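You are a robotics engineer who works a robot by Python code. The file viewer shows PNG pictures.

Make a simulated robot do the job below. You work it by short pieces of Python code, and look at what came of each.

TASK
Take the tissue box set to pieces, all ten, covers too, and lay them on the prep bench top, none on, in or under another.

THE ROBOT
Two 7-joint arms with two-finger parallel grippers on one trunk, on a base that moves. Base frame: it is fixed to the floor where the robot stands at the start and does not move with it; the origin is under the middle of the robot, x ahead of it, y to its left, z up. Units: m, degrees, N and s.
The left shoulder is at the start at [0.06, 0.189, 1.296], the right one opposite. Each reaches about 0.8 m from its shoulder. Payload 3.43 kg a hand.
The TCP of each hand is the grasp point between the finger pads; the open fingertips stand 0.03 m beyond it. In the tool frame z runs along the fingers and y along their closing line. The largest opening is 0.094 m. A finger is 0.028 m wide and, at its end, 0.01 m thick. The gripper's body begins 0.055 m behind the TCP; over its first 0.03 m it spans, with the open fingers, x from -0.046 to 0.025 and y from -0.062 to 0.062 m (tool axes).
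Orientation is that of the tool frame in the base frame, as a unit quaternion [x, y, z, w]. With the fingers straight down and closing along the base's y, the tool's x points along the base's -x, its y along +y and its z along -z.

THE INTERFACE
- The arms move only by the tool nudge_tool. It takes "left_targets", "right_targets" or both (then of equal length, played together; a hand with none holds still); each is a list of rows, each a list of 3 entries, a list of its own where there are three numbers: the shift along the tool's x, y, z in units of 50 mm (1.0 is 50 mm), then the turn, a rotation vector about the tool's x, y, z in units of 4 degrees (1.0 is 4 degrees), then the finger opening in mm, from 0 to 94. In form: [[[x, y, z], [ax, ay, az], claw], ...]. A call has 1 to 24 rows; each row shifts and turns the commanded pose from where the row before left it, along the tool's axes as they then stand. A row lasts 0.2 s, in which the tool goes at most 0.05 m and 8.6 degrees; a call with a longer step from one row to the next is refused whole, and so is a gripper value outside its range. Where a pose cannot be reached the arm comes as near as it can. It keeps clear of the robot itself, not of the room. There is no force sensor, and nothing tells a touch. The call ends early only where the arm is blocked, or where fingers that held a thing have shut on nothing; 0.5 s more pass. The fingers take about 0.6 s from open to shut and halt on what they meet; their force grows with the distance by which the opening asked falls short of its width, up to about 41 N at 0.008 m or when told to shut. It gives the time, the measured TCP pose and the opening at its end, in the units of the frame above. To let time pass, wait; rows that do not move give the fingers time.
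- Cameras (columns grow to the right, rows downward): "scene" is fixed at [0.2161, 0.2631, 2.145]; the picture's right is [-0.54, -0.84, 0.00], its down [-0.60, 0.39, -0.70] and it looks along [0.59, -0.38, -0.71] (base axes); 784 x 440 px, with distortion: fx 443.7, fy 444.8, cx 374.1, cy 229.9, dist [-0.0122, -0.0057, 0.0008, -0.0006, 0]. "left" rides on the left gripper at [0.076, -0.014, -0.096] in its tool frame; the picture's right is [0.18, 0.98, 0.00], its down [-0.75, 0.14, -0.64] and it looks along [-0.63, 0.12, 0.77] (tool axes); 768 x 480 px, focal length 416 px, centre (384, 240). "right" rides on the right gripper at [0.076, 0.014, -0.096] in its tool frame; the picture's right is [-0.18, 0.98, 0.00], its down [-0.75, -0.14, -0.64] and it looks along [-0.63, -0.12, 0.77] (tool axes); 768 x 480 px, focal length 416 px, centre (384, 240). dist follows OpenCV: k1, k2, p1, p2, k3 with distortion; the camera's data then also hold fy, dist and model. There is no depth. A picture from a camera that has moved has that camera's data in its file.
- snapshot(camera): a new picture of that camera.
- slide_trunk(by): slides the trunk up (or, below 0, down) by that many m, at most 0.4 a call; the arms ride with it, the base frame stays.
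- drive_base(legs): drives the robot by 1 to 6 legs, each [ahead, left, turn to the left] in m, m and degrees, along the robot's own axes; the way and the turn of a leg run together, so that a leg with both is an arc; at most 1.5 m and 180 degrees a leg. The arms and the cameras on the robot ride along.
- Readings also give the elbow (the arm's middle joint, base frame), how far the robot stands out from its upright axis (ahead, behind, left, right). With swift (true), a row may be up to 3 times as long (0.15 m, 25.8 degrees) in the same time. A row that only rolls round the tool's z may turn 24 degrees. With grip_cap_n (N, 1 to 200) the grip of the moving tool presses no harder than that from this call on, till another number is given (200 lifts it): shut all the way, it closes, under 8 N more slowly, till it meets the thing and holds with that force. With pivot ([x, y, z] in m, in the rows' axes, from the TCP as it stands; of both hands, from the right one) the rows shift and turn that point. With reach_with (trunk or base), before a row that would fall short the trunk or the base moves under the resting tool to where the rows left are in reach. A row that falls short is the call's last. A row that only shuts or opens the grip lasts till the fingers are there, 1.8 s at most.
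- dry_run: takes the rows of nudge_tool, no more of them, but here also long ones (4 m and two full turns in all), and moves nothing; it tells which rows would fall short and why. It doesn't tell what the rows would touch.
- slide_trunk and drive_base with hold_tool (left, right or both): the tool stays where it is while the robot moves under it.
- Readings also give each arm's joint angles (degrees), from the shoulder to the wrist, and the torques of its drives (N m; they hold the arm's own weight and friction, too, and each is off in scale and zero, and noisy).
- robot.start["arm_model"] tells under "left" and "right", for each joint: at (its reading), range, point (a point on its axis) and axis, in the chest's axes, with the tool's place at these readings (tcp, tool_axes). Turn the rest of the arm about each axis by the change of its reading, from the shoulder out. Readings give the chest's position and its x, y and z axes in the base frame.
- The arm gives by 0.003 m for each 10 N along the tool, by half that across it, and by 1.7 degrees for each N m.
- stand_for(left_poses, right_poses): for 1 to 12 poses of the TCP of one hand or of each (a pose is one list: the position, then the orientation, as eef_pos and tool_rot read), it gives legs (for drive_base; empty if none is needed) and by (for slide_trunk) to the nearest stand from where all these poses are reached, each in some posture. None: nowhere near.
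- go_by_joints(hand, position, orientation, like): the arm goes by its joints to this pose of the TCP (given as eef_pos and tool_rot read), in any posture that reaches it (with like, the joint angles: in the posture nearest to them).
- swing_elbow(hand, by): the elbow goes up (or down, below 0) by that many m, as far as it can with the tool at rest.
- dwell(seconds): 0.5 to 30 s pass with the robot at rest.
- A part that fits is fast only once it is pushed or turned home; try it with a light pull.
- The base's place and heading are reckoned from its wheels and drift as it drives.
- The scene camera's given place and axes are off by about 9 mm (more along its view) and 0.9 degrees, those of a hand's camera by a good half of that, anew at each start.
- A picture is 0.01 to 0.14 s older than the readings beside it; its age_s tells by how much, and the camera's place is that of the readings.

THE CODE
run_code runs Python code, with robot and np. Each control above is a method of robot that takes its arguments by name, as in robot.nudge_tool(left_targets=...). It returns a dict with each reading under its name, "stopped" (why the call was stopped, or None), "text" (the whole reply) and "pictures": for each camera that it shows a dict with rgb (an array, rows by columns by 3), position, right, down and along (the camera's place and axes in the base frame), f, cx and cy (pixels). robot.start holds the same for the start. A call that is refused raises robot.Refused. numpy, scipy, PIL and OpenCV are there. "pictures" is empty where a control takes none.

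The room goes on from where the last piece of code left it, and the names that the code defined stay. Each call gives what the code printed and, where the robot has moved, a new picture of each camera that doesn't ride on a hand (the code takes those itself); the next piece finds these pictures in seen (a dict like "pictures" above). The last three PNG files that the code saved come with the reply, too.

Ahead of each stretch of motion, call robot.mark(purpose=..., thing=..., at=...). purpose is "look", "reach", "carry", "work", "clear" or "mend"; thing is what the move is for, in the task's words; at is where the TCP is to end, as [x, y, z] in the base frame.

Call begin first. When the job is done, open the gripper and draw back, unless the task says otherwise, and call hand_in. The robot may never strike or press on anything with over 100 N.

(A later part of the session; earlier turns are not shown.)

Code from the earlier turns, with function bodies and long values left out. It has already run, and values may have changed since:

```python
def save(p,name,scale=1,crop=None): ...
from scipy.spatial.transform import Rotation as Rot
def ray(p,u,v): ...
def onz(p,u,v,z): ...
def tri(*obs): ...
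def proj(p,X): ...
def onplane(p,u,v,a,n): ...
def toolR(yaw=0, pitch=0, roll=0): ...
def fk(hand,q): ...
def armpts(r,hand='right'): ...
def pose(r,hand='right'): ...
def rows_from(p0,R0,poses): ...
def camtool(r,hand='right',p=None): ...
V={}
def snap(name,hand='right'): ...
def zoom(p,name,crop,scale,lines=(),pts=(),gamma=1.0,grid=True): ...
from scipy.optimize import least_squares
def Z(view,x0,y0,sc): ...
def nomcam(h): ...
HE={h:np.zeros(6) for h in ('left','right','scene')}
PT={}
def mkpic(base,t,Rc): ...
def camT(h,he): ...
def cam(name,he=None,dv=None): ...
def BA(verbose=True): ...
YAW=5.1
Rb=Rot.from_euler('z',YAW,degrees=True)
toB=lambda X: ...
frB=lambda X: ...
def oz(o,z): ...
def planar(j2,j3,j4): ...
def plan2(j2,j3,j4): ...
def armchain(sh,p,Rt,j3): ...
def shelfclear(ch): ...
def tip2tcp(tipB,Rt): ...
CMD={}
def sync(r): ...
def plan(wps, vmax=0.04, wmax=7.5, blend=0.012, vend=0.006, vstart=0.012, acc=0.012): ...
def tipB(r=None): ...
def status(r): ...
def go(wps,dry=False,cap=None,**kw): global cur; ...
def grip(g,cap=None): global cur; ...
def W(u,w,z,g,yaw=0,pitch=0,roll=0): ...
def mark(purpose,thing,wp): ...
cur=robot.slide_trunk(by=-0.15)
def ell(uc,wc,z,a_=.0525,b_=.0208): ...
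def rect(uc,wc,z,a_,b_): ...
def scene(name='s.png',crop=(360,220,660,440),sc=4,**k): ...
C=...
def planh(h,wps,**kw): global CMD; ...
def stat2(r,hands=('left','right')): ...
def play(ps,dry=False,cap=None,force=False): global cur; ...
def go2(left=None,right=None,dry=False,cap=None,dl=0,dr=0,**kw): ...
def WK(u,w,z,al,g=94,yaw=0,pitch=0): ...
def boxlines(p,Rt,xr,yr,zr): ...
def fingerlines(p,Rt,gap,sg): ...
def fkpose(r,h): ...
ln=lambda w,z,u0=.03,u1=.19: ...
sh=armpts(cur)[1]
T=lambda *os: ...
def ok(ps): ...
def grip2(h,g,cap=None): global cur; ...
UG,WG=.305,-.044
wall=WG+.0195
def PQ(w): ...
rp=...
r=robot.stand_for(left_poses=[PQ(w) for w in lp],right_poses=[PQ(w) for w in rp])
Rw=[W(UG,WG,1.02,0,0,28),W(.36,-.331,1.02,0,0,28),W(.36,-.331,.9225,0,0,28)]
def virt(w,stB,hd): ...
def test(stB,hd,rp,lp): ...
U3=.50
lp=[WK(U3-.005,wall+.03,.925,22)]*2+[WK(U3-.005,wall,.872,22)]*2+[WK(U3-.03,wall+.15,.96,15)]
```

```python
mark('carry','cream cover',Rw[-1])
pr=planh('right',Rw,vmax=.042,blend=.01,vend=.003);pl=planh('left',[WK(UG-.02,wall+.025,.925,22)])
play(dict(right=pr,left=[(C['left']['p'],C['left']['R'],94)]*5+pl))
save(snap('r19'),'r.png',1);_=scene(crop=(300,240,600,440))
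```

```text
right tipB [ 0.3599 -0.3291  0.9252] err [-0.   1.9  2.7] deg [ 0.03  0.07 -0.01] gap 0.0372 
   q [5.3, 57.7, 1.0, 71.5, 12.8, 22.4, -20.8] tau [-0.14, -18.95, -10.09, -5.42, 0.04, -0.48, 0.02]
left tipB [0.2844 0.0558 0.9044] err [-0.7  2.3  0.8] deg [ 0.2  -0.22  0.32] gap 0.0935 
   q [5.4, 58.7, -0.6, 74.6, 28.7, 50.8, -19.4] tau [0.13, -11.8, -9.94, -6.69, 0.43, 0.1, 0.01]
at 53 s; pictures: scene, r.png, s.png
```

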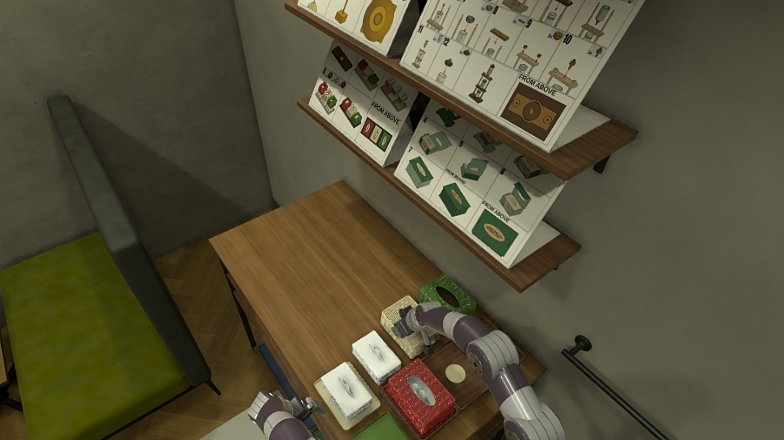

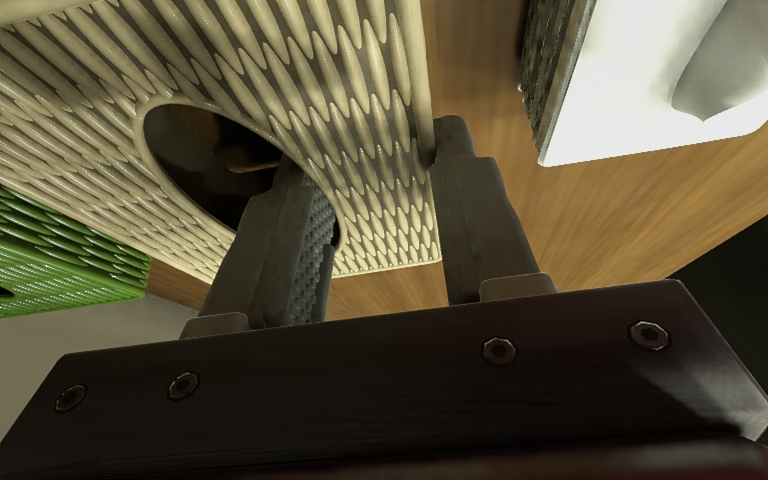

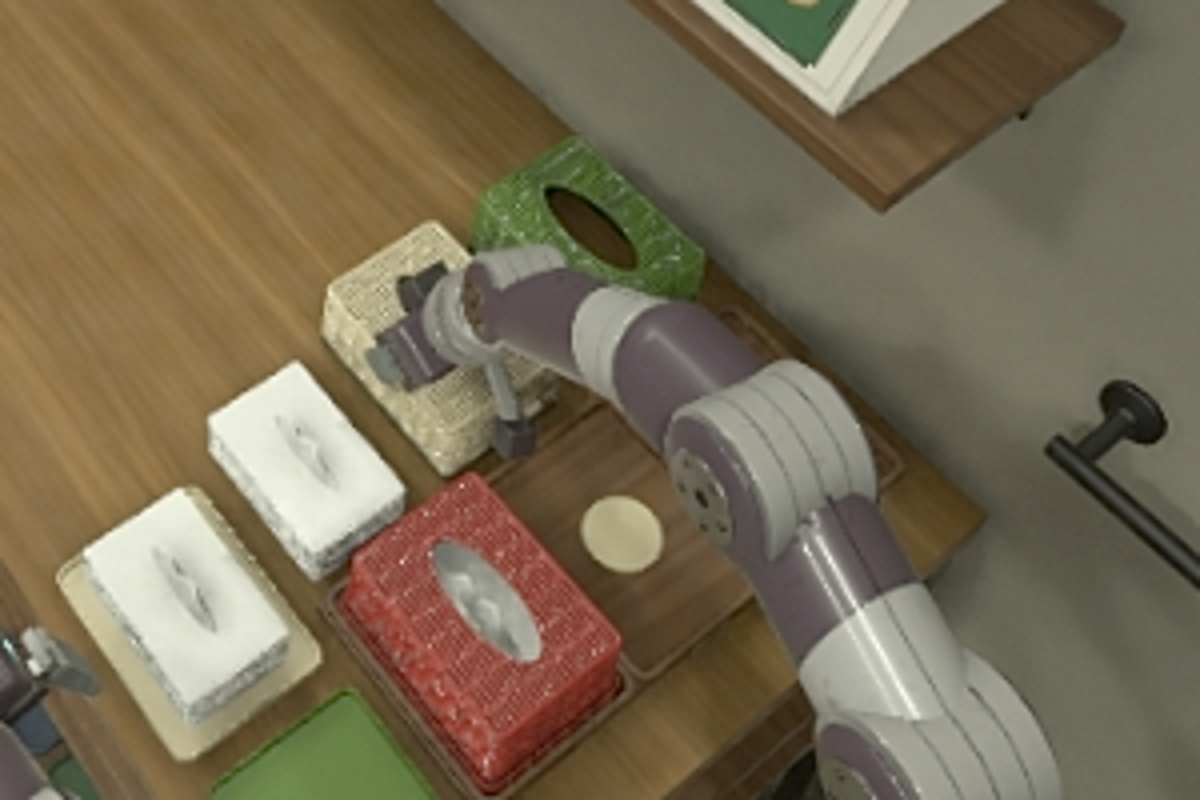

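```python
mark('clear','cream cover',W(.345,-.331,.965,46,0,28))
grip2('right',46)
mark('reach','red cover',W(.162,-.203,.937,46,0,28))
go2(right=[W(.345,-.331,.965,46,0,28),W(.29,-.295,.983,46,0,28),W(.145,-.2035,.975,46,0,28)],blend=.008)
save(snap('r20'),'r.png',2)
```

```text
right tipB [ 0.3604 -0.3287  0.9253] err [0.4 2.3 2.8] deg [ 0.03  0.07 -0.01] gap 0.0459 
   q [5.2, 57.9, 0.9, 71.3, 12.6, 22.6, -20.6] tau [0.19, -18.54, -9.53, -5.02, 0.09, -0.35, -0.02]
right tipB [ 0.1442 -0.2014  0.9771] err [-0.7  2.1  2.1] deg [-0.08  0.06 -0.04] gap 0.0459 
   q [-11.9, -3.1, 45.1, 105.7, -37.0, 5.4, 43.1] tau [0.08, -8.45, -7.8, -4.02, -0.02, -0.47, 0.01]
at 57 s; pictures: scene, r.png
```

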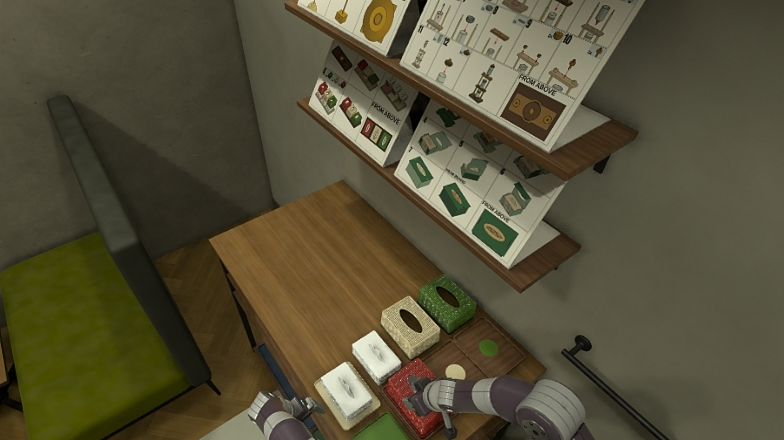

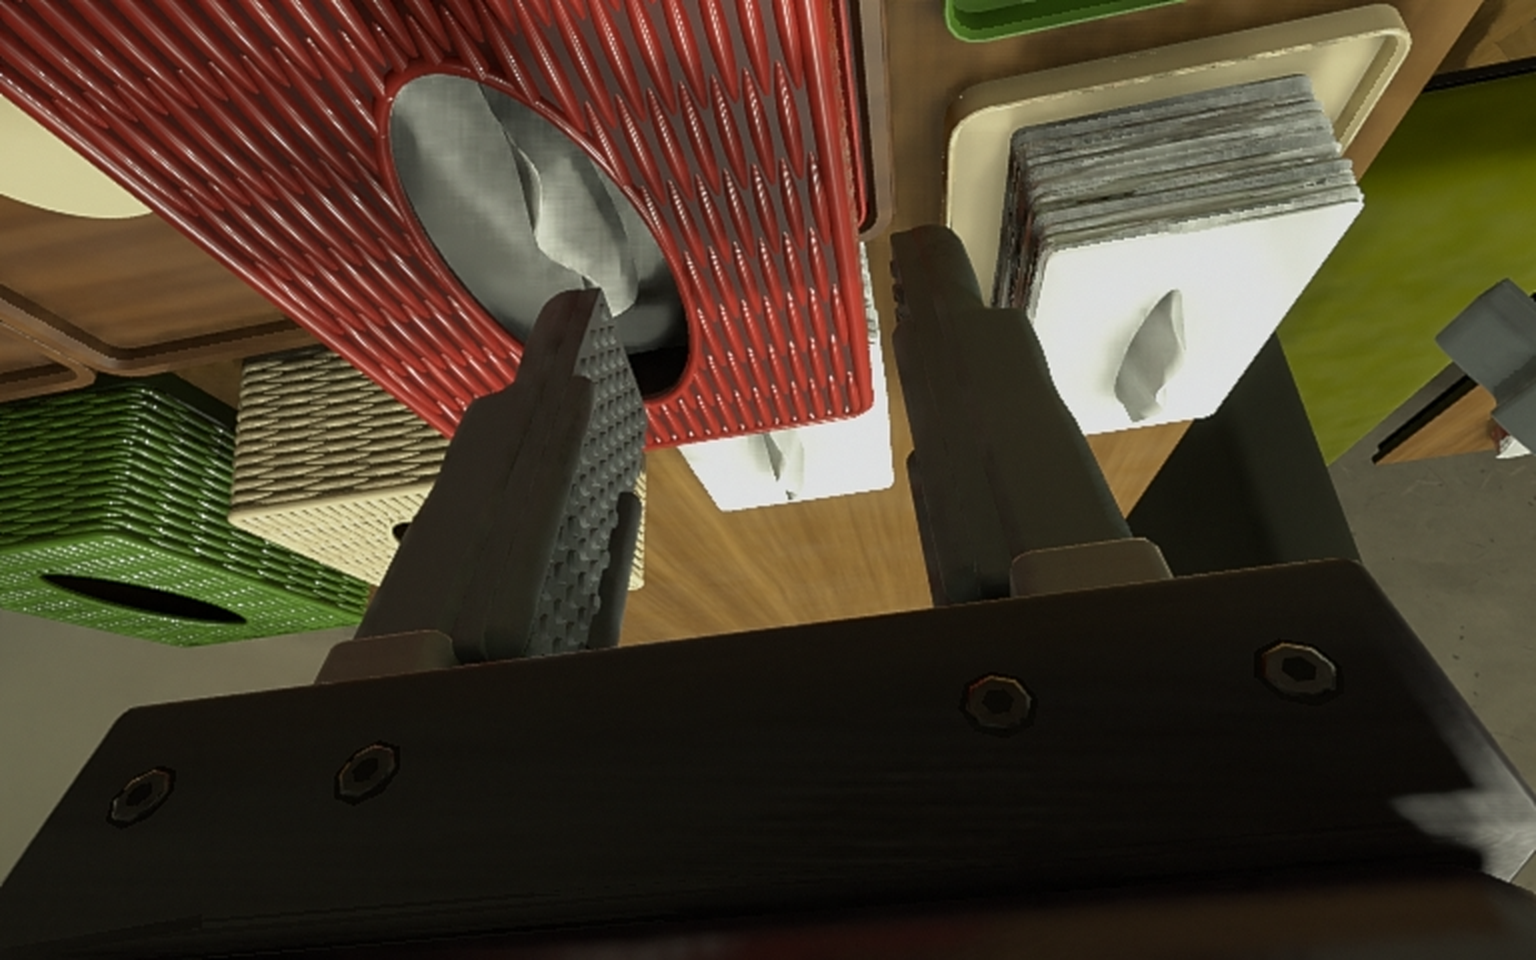

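```python
V['r20']['pose']=(CMD['p'],CMD['R'])
go2(right=[W(.163,-.2034,.9362,46,0,28)])
grip2('right',0,25)
save(snap('r21'),'a.png',1)
assert 0.034<cur['right_finger_gap']<0.04
mark('carry','red bottom plate with its cover',W(U3,WG,.9255,0,0,28))
go2(right=[W(.16,-.2034,.995,0,0,28),W(.13,-.27,1.025,0,0,28),W(.06,-.39,1.025,0,0,28)],vstart=.006,blend=.01)
save(snap('r22'),'r.png',1);snap('l22','left');_=scene(crop=(300,240,600,440))
print(cur['stands out'])
```

```text
right tipB [ 0.1617 -0.2025  0.9396] err [-1.3  0.9  3.4] deg [ 0.03  0.1  -0.01] gap 0.0459 
   q [-11.5, -2.2, 58.2, 92.7, -41.3, 4.6, 47.0] tau [0.29, -9.84, -8.52, -4.12, -0.15, -0.37, 0.06]
right tipB [ 0.161  -0.2008  0.9395] err [-1.9  2.6  3.3] deg [ 0.02  0.21 -0.01] gap 0.0371 
   q [-11.5, -2.0, 58.1, 92.6, -41.2, 4.6, 47.0] tau [0.08, -9.48, -8.73, -3.98, -0.02, -0.41, 0.04]
right tipB [ 0.0586 -0.388   1.0279] err [-1.4  2.   2.9] deg [ 0.06 -0.04 -0.12] gap 0.0375 
   q [30.8, -8.3, 31.6, 121.1, 53.7, 20.1, -84.3] tau [0.12, -7.06, -7.31, -4.97, 0.25, -0.06, 0.05]
[0.624, 0.246, 0.294, 0.367]
at 62 s; pictures: scene, a.png, r.png, s.png
```

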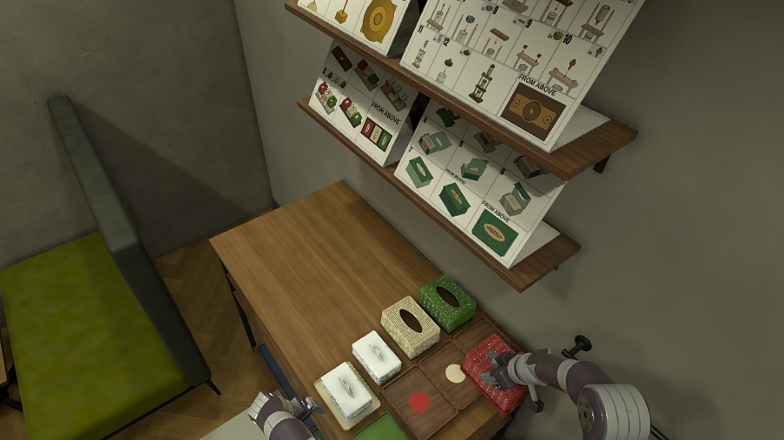

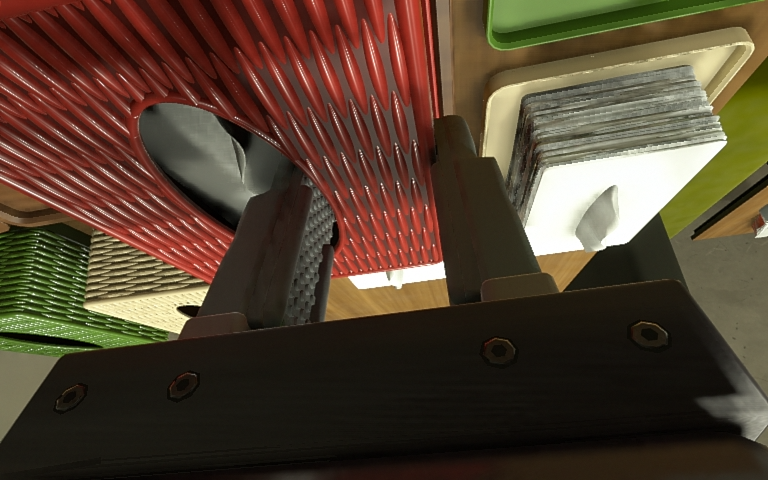

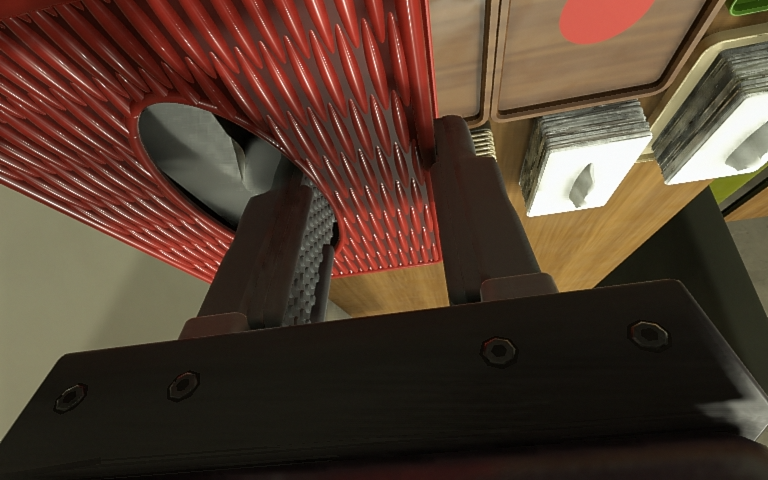

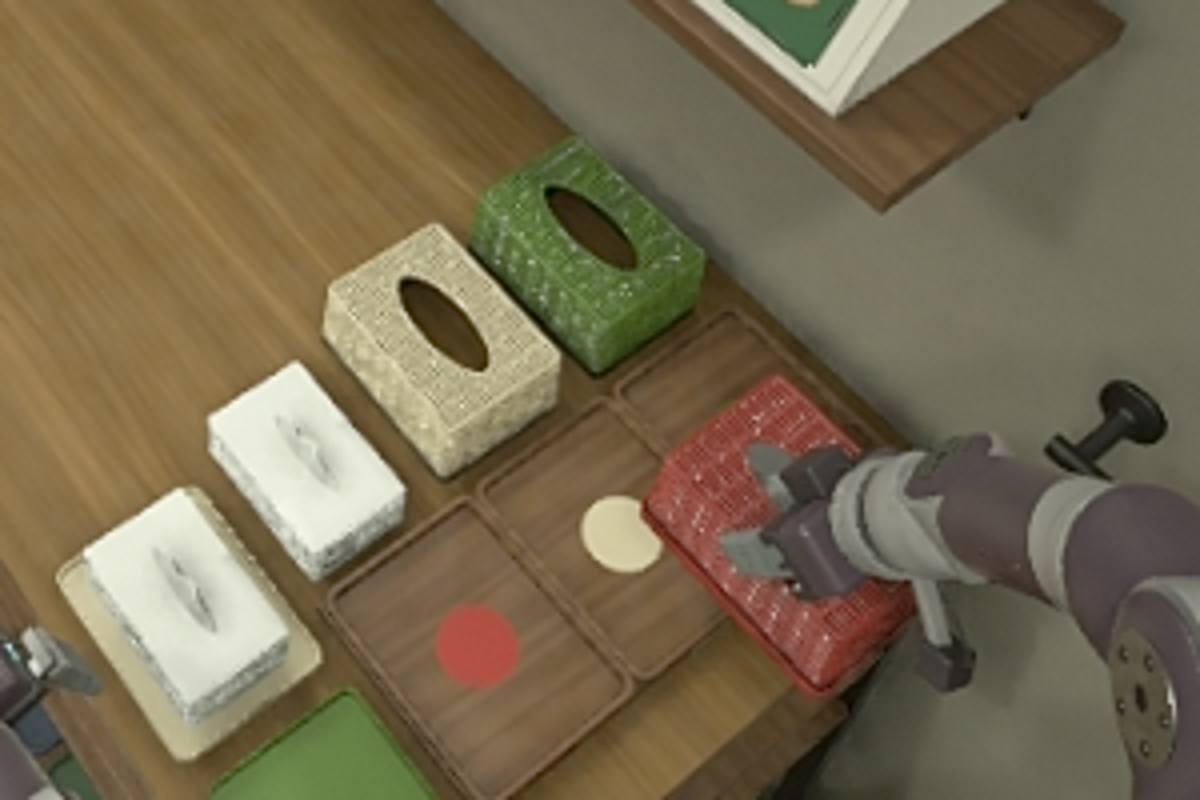

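```python
before=cur;Sbefore=V['Sn']['pic']
cur=robot.drive_base(legs=[[0.01,0.365,0],[0.402,0.03,0]])
print(cur['text'])
save(snap('r23'),'r.png',2);save(snap('l23','left'),'l.png',1);_=scene(crop=(200,240,560,440))
```

```text
time: 66.8
left_eef_pos: [1.1362, 0.5488, 0.9328]
left_tool_rot: [-0.039, 0.981, -0.189, 0.01]
left_finger_gap: 0.0935
left_joint angles: [5.4, 60.4, -3.5, 76.1, 28.8, 50.6, -19.5]
left_joint torques: [-0.48, -11.5, -9.87, -6.61, 0.35, 0.13, -0.01]
left_elbow: [0.9048, 0.6051, 1.281]
right_eef_pos: [0.9331, 0.0769, 1.0547]
right_tool_rot: [-0.038, 0.969, 0.011, 0.243]
right_finger_gap: 0.0375
right_joint angles: [31.0, -8.5, 31.7, 121.1, 53.8, 20.2, -84.5]
right_joint torques: [-0.48, -6.99, -7.93, -5.07, 0.12, -0.19, 0.01]
right_elbow: [0.6762, 0.1634, 1.4356]
trunk travel left (down, up): [-0.719, 0.271]
robot x, y, heading: [0.5592, 0.3934, -0.5]
stands out: [0.623, 0.253, 0.294, 0.367]
chest position: [0.5584, 0.392, 1.1465]
chest axes: [[1.0, -0.0077, -0.0008], [0.0077, 1.0, 0.0002], [0.0008, -0.0002, 1.0]]
at 67 s; pictures: scene, r.png, l.png, s.png
```

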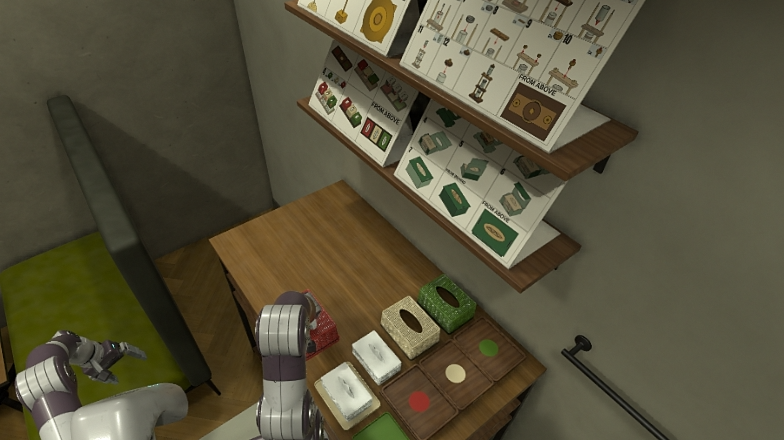

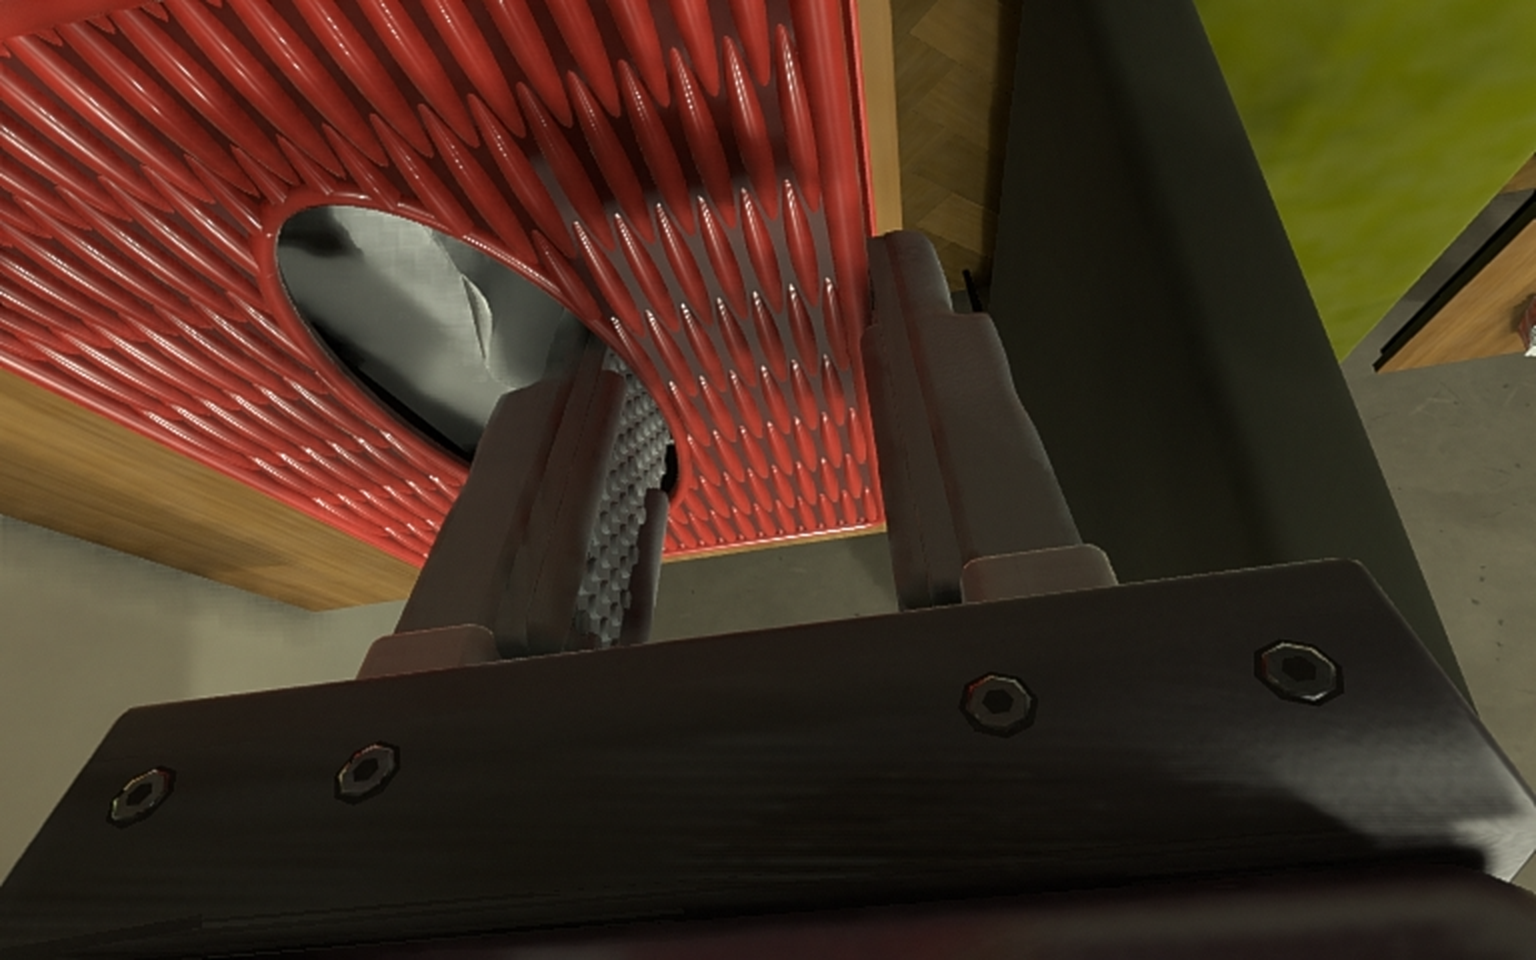

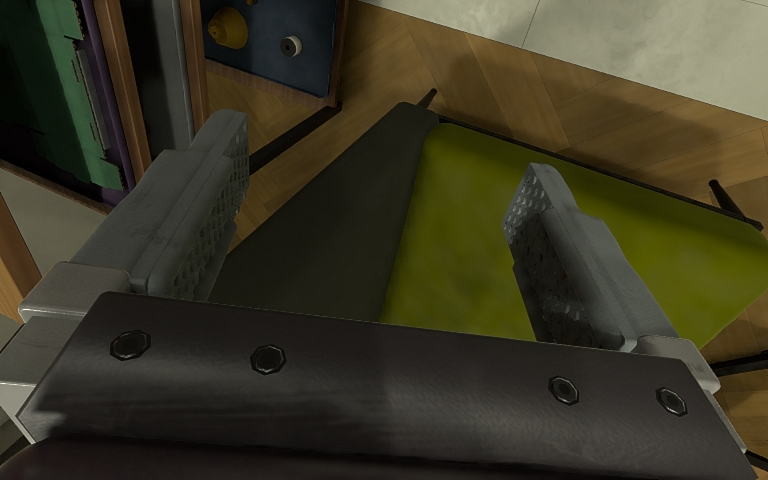

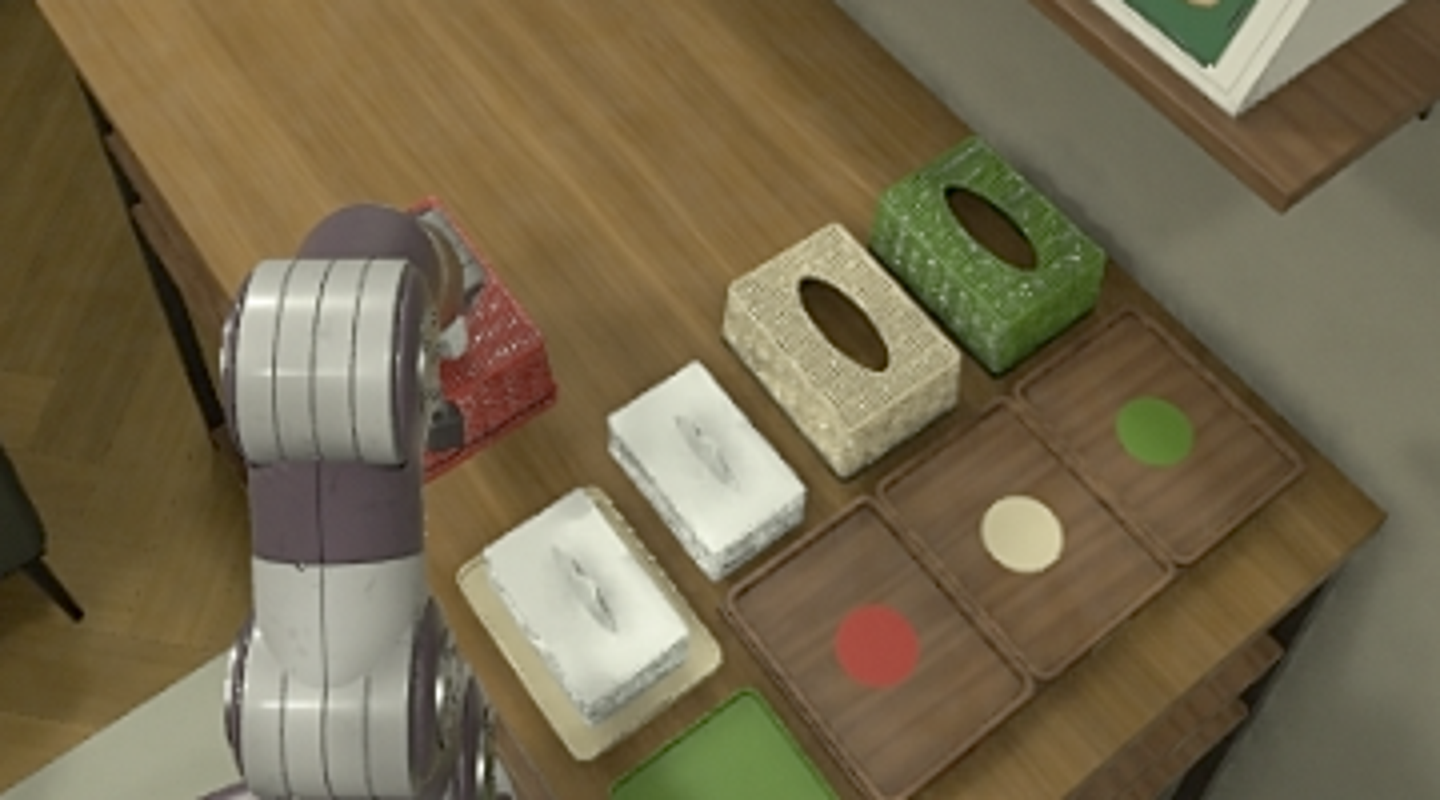

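```python
Cold={h:dict(C[h]) for h in C};b0=np.array([.139,-.001,0])
def moved(x,h):
    Rd=Rot.from_euler('z',x[2]);return Rd.apply(Cold[h]['p']-b0)+b0+[x[0],x[1],0],Rd*Cold[h]['R']
BIAS={'right':np.array([-.0005,.0012,.002]),'left':np.array([0,.0015,0])}
def hcam(h,p,Rt):
    t,Rc=camT(h,HE[h]);return mkpic(dict(f=415.6,cx=384,cy=240),p+BIAS[h]+Rt.apply(t),Rt*Rc)
Sc=cam('Sn')
boxFR0=onz(Sc,300+780/4,240+378/4,1.038);boxrel=Cold['right']['R'].inv().apply(boxFR0-Cold['right']['p'])
def rs(x):
    pr_,Rr_=moved(x,'right');cr=hcam('right',pr_,Rr_);cl=hcam('left',*moved(x,'left'))
    o=[toB(onz(cr,u/2,v/2,.86))[1]/.001 for u,v in [(888,5),(901,225)]]
    o+=list(proj(cr,PT['bFR'])-(158.5,305.5))+list((proj(cl,PT['leg1'])-(434,90))/1.5)+list((proj(Sc,pr_+Rr_.apply(boxrel))-(200+434/4,240+199/4))/.7)
    return np.array(o)
sol=least_squares(rs,[.42,.39,0],x_scale=.01);print(sol.x,np.degrees(sol.x[2]),sol.fun)
for h in C: print(h,toB(moved(sol.x,h)[0]),toB(pose(cur,h)[0]),np.degrees((pose(cur,h)[1]*moved(sol.x,h)[1].inv()).as_rotvec()))
sn=Z('Sn',200,240,4)
print('cream plate',[oz(sn(*k),.872) for k in [(458,572),(592,488),(720,655),(583,757)]])
print('cream pack',[oz(sn(*k),.909) for k in [(484,552),(581,490),(690,635),(590,708)]])
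print('pack1',[oz(sn(*k),.906) for k in [(608,418),(698,361),(806,490),(713,559)]])
```

```text
[ 0.4217  0.3926 -0.0143] -0.8200774735547258 [ 0.216   0.2892 -0.6571  1.5448  2.5896  1.1293  0.153  -0.336 ]
right [ 0.4959 -0.0414  1.0515] [ 0.4924 -0.0394  1.0547] [ 0.1754 -0.1494  0.2523]
left [0.7415 0.4097 0.9315] [0.7367 0.4126 0.9328] [ 0.1998 -0.2649  0.3276]
cream plate [array([ 0.3849, -0.0238,  0.872 ]), array([ 0.3824, -0.1431,  0.872 ]), array([ 0.2186, -0.1445,  0.872 ]), array([ 0.2173, -0.0241,  0.872 ])]
cream pack [array([ 0.3698, -0.0406,  0.909 ]), array([ 0.3689, -0.1255,  0.909 ]), array([ 0.2304, -0.1259,  0.909 ]), array([ 0.2296, -0.0398,  0.909 ])]
pack1 [array([ 0.4084, -0.1771,  0.906 ]), array([ 0.4081, -0.264 ,  0.906 ]), array([ 0.27  , -0.2636,  0.906 ]), array([ 0.2674, -0.174 ,  0.906 ])]
at 67 s; pictures: none, as the robot has not moved
```

```python
xs=sol.x.copy();xs[2]=np.radians(-.72);xs[1]-=.0006;xs[0]-=.0006
for h in C:
    p_,R_=moved(xs,h);C[h].update(p=p_,R=R_)
UG=.505
go2(right=[W(UG,WG,.936,0,0,28)],left=[WK(UG-.005,wall+.03,.925,22)])
save(snap('r24'),'r.png',1);snap('l24','left')
for h,n in (('left','l24'),('right','r24')): V[n]['pose']=(C[h]['p'],C[h]['R'])
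zoom(cam('l24'),'a.png',(0,0,360,300),4.5,lines=fingerlines(CMD['p'],CMD['R'],.0373,1)+[ln(wall+.005,.8805,.423,.583),ln(wall+.005,.8675,.423,.583),ln(0,.86,.4,.8)],gamma=.7)
zoom(cam('r24'),'b.png',(380,0,768,300),4,lines=fingerlines(C['left']['p'],C['left']['R'],.094,-1)+[ln(wall+.005,.8805,.423,.583),ln(wall,.9465,.423,.583),ln(0,.86,.42,.8)],gamma=.7)
```

```text
left tipB [0.4977 0.058  0.9019] err [-2.4 -0.4 -1.8] deg [ 0.08 -0.12  0.29] gap 0.0935 
   q [-45.9, 46.8, 3.5, 96.6, 41.5, 20.3, 14.0] tau [0.21, -10.5, -9.14, -5.83, 0.25, -0.15, -0.01]
right tipB [ 0.5027 -0.043   0.9385] err [-2.2  0.8  2.5] deg [0.47 0.09 0.1 ] gap 0.0375 
   q [31.8, -9.6, 58.3, 107.4, 86.4, 16.9, -120.1] tau [0.01, -7.91, -8.35, -3.79, 0.09, 0.42, -0.01]
at 71 s; pictures: scene, r.png, a.png, b.png
```

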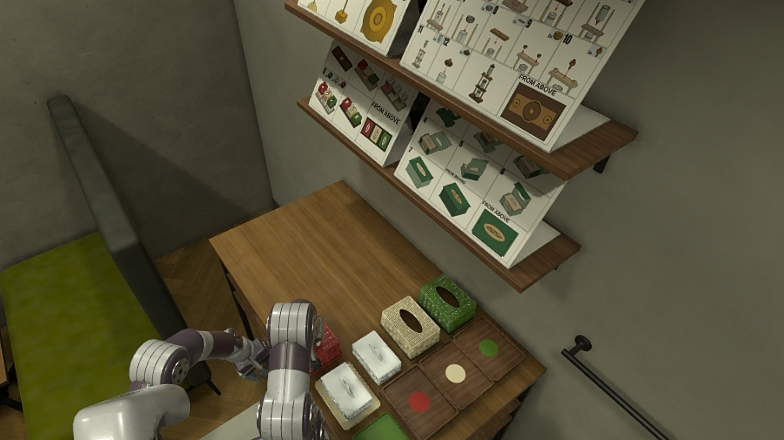

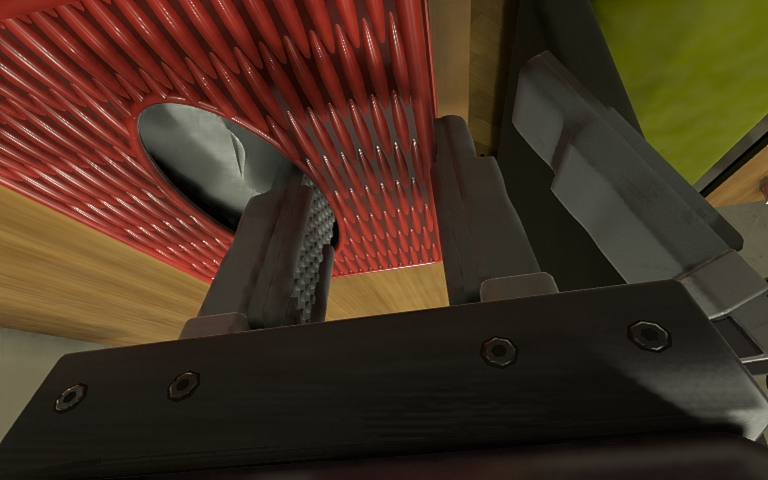

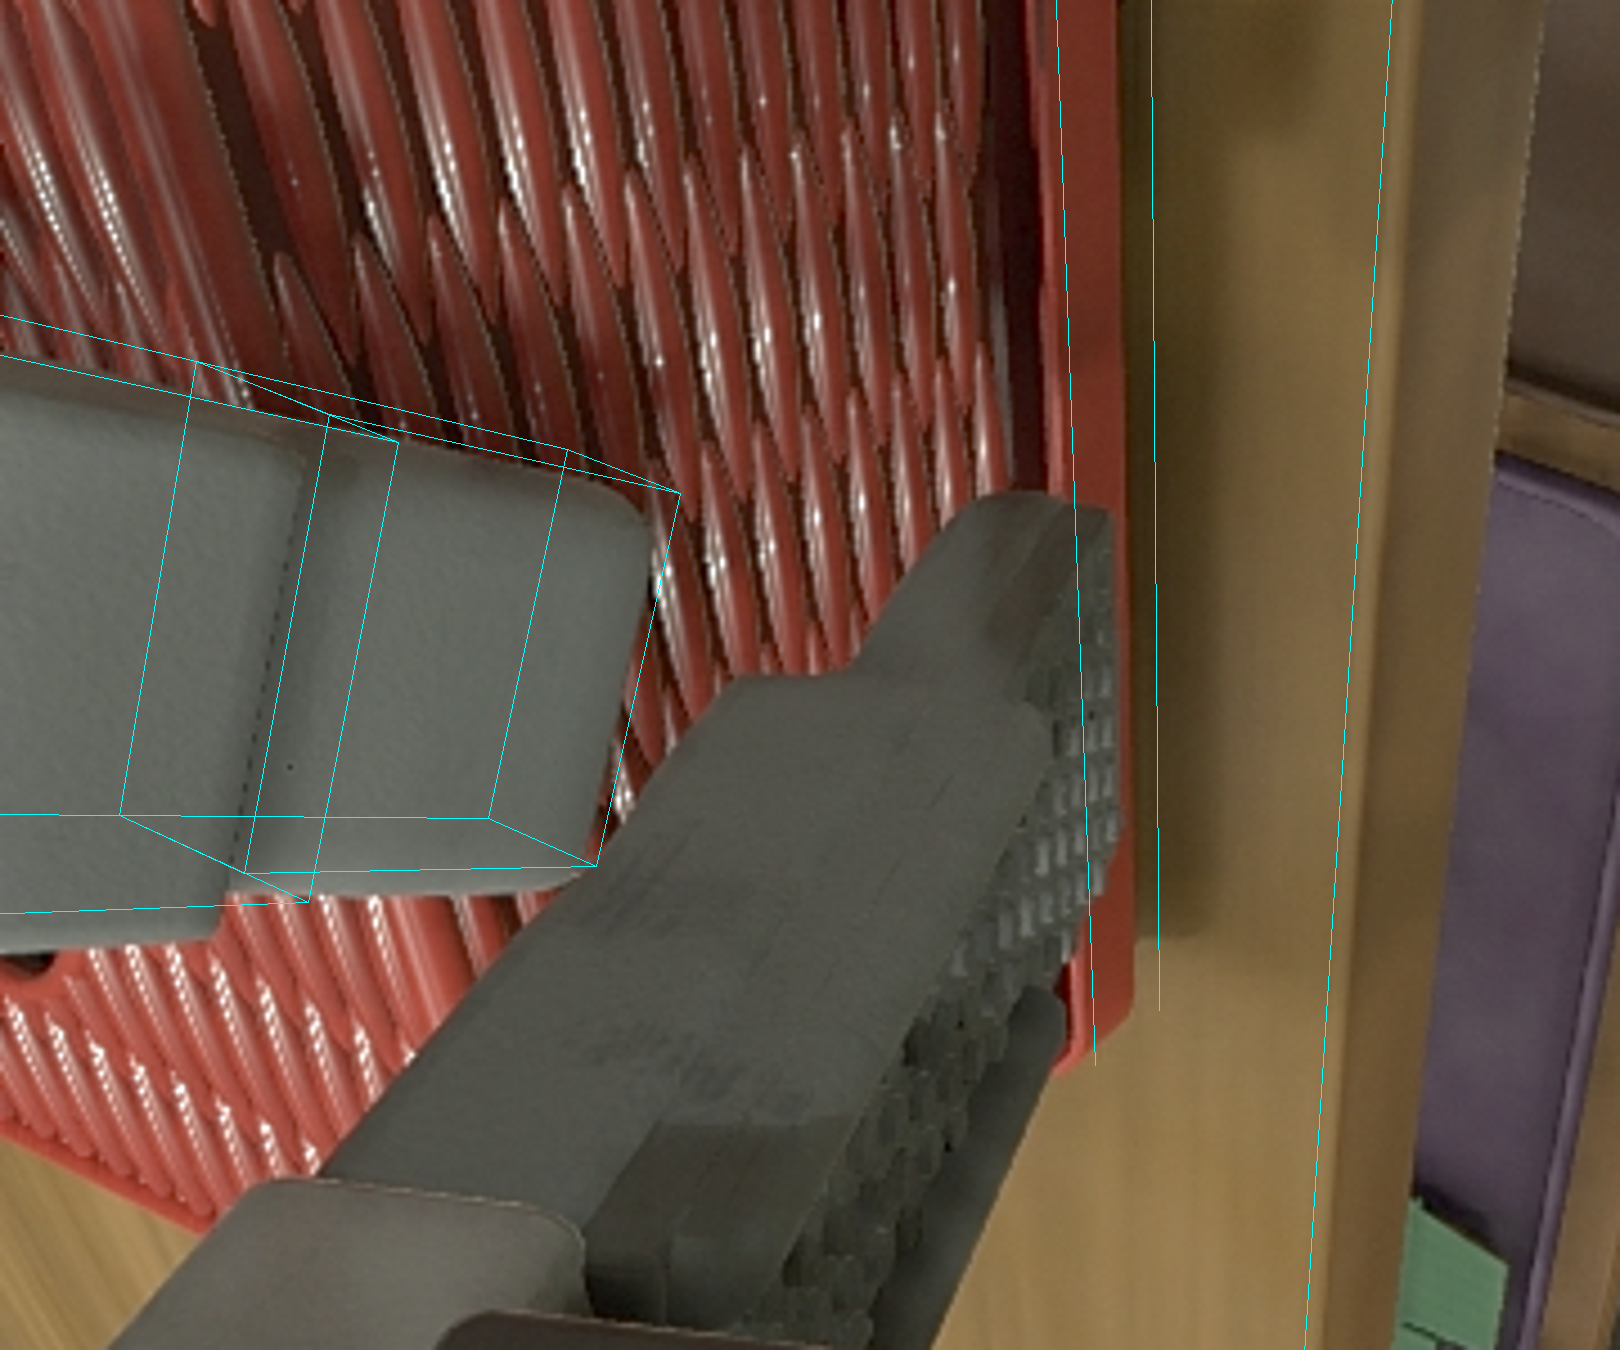

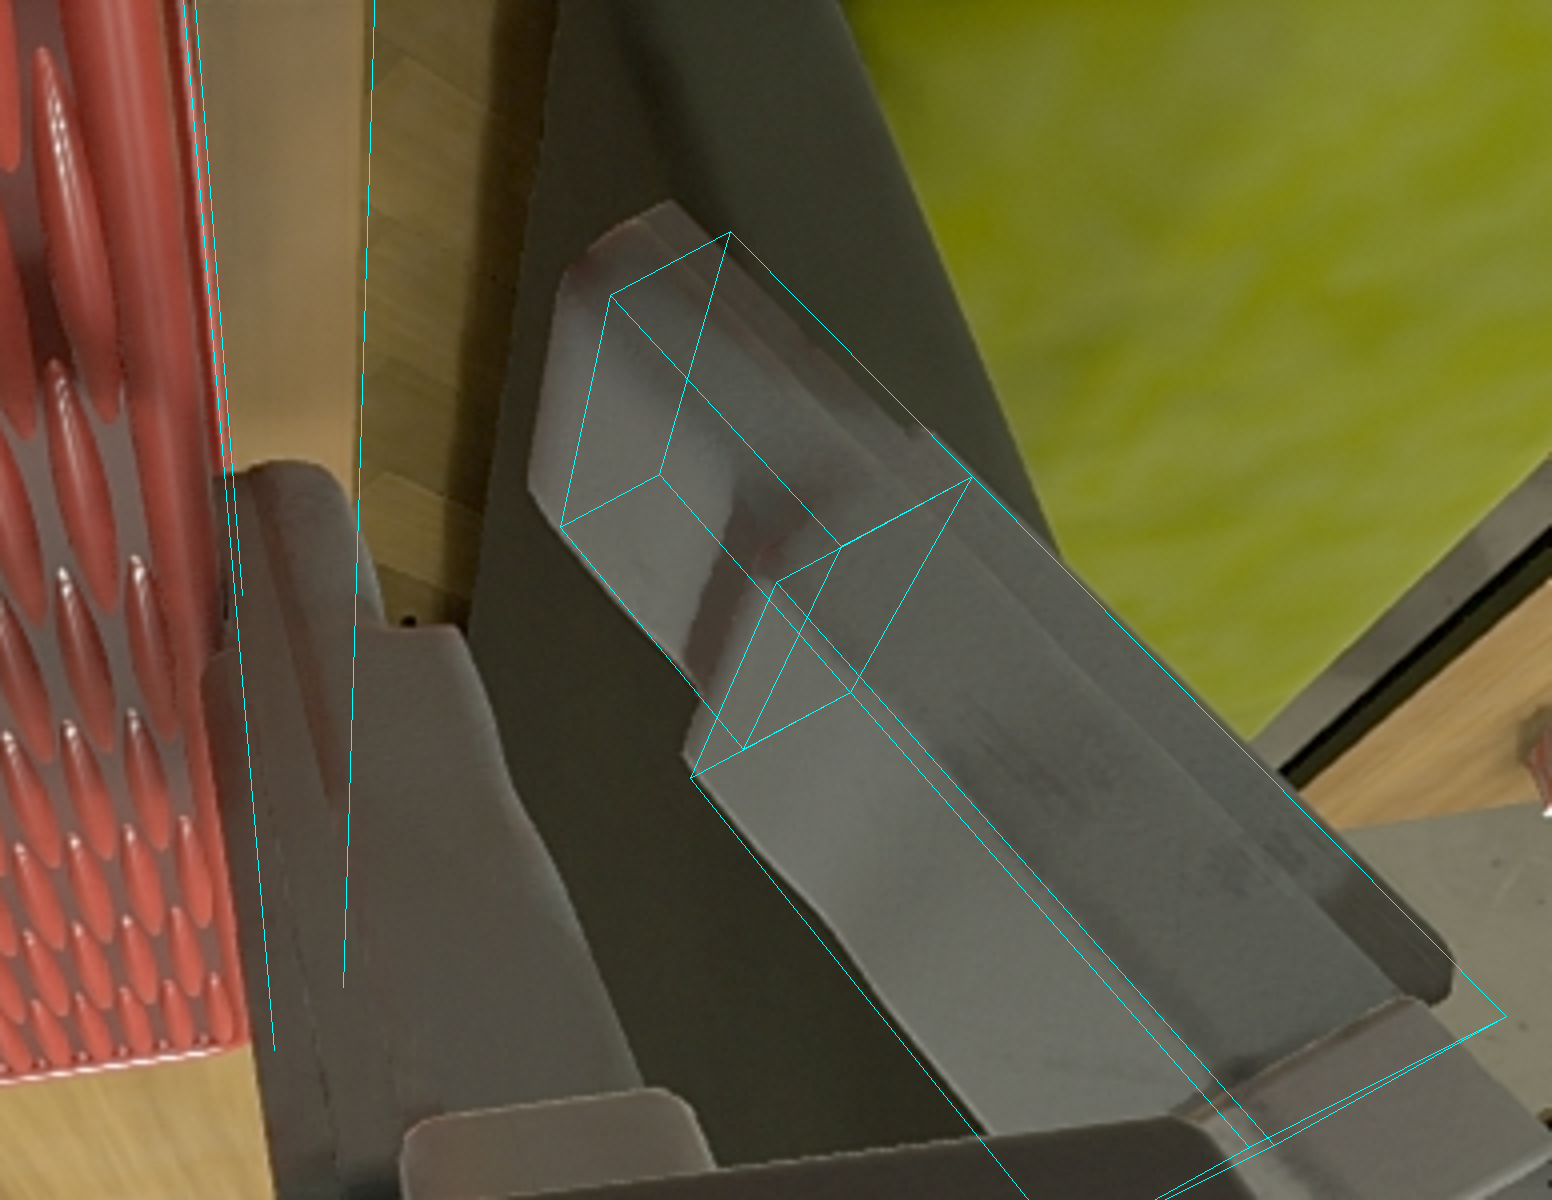

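```python
cr=cam('r24');cl=cam('l24')
XL=C['left']['p']+C['left']['R'].apply([.014,-.047,.03]);XL2=C['left']['p']+C['left']['R'].apply([-.014,-.061,.002]);XR=CMD['p']+CMD['R'].apply([-.014,.0325,.002])
def rs(d):
    dd=Rb.apply(d)
    return np.r_[proj(cr,XL+dd)-proj(cr,XL)-np.array([-56,-46])/4,proj(cr,XL2+dd)-proj(cr,XL2)-np.array([683-729,756-797])/4,proj(cl,XR-dd)-proj(cl,XR)-np.array([0,77])/4.5]
d=least_squares(rs,[0,0,0],x_scale=.001);print(d.x*1000,d.fun)
Xr=frB([.5,wall+.005,.882]);print('rim shift predicted (4.5x px)',(proj(cl,Xr-Rb.apply(d.x))-proj(cl,Xr))*4.5)
```

```text
[-1.9889 -3.4117 -3.3686] [ 0.4779 -0.193  -0.6124 -0.1085  0.0971 -0.2537]
rim shift predicted (4.5x px) [ 9.0299 42.5595]
at 71 s; pictures: none, as the robot has not moved
```

```python
mark('reach','red bottom plate',WK(UG-.004,wall+.002,.8766,22))
go2(right=[W(UG,WG,.926,0,0,28)],left=[WK(UG-.004,wall+.002,.888,22),WK(UG-.004,wall+.002,.8766,22)],blend=.003,vend=.003,vstart=.008,acc=.006)
save(snap('r25'),'r.png',1);zoom(snap('l25','left'),'l.png',(60,0,420,280),4,gamma=.6)
```

```text
left tipB [0.5009 0.0319 0.8552] err [-0.2  1.5 -0.1] deg [ 0.08 -0.    0.27] gap 0.0935 
   q [-47.7, 56.4, 3.8, 87.7, 43.1, 19.0, 14.0] tau [-0.77, -11.36, -8.98, -5.6, 0.23, -0.11, -0.03]
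right tipB [ 0.5026 -0.0431  0.9278] err [-2.3  0.8  1.8] deg [0.13 0.21 0.01] gap 0.0374 
   q [31.8, -8.2, 59.9, 106.4, 93.2, 16.6, -127.3] tau [-1.01, -8.57, -8.75, -3.58, 0.1, 0.71, 0.1]
at 72 s; pictures: scene, r.png, l.png
```

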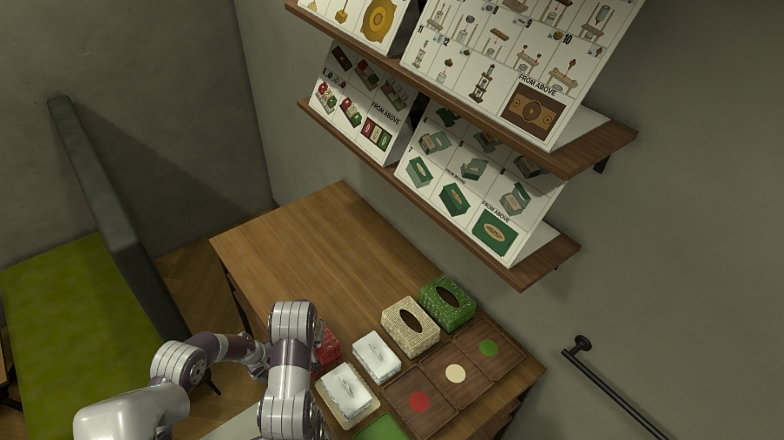

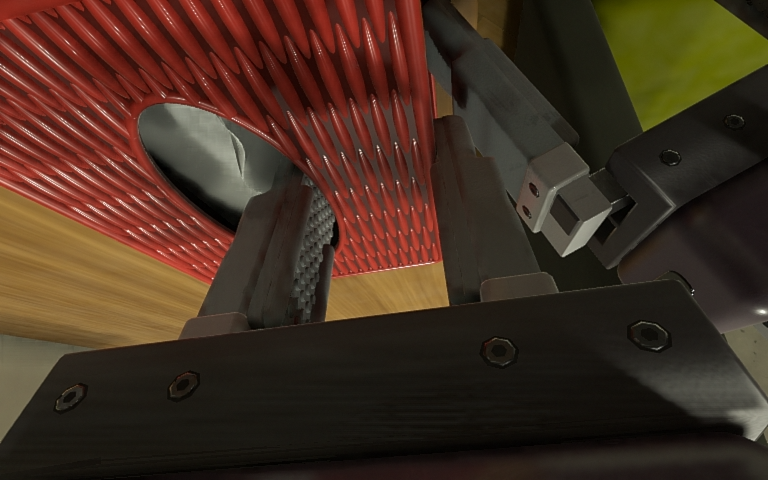

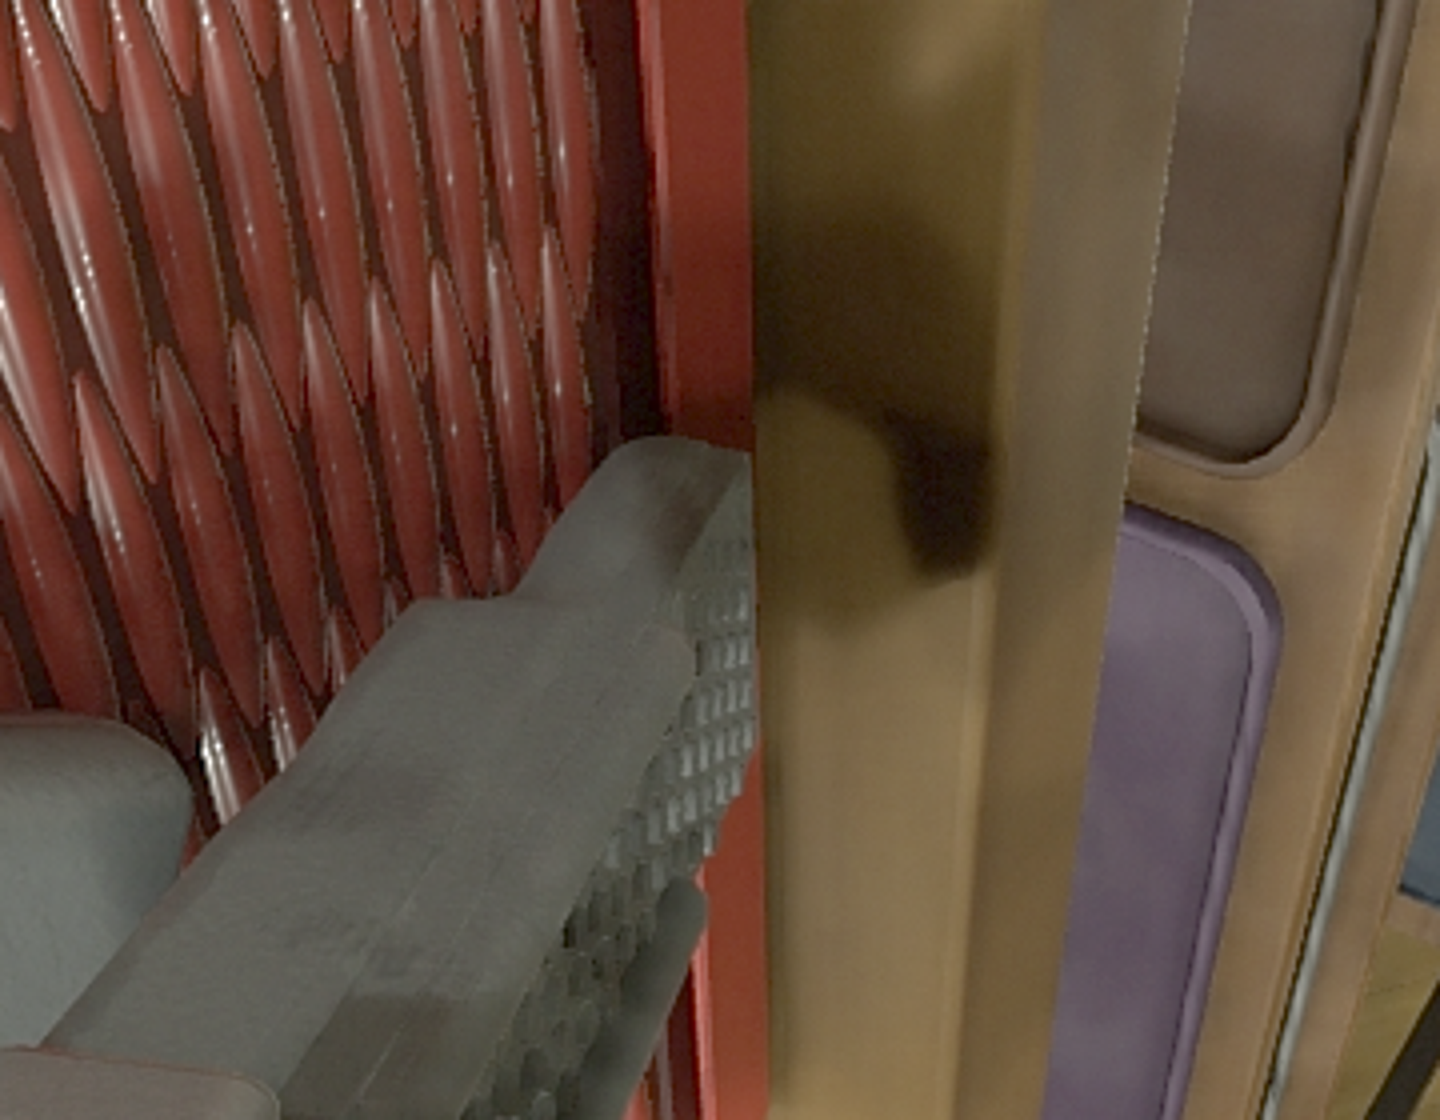

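```python
mark('work','red cover',W(UG,WG,.945,0,0,28))
go2(right=[W(UG,WG,.945,0,0,28)],left=[WK(UG-.004,wall+.0006,.874,22)],vmax=.003,vend=.003,vstart=.001,acc=.001,cap=41,dr=1)
save(snap('r26'),'r.png',1);zoom(snap('l26','left'),'l.png',(60,0,420,280),3,gamma=.6)
```

```text
left tipB [0.5013 0.0307 0.8508] err [ 0.2  1.7 -1.9] deg [ 0.08 -0.    0.27] gap 0.0935 
   q [-47.9, 56.9, 3.8, 87.3, 43.0, 18.8, 14.2] tau [0.24, -11.5, -9.45, -5.95, 0.24, -0.1, -0.04]
right tipB [ 0.502  -0.0425  0.947 ] err [-3.   1.4  2. ] deg [ 0.26 -0.03  0.04] gap 0.0372 
   q [32.0, -7.4, 53.1, 111.0, 88.9, 16.8, -122.9] tau [0.2, -7.77, -7.83, -3.68, 0.07, 0.43, 0.05]
at 75 s; pictures: scene, r.png, l.png
```

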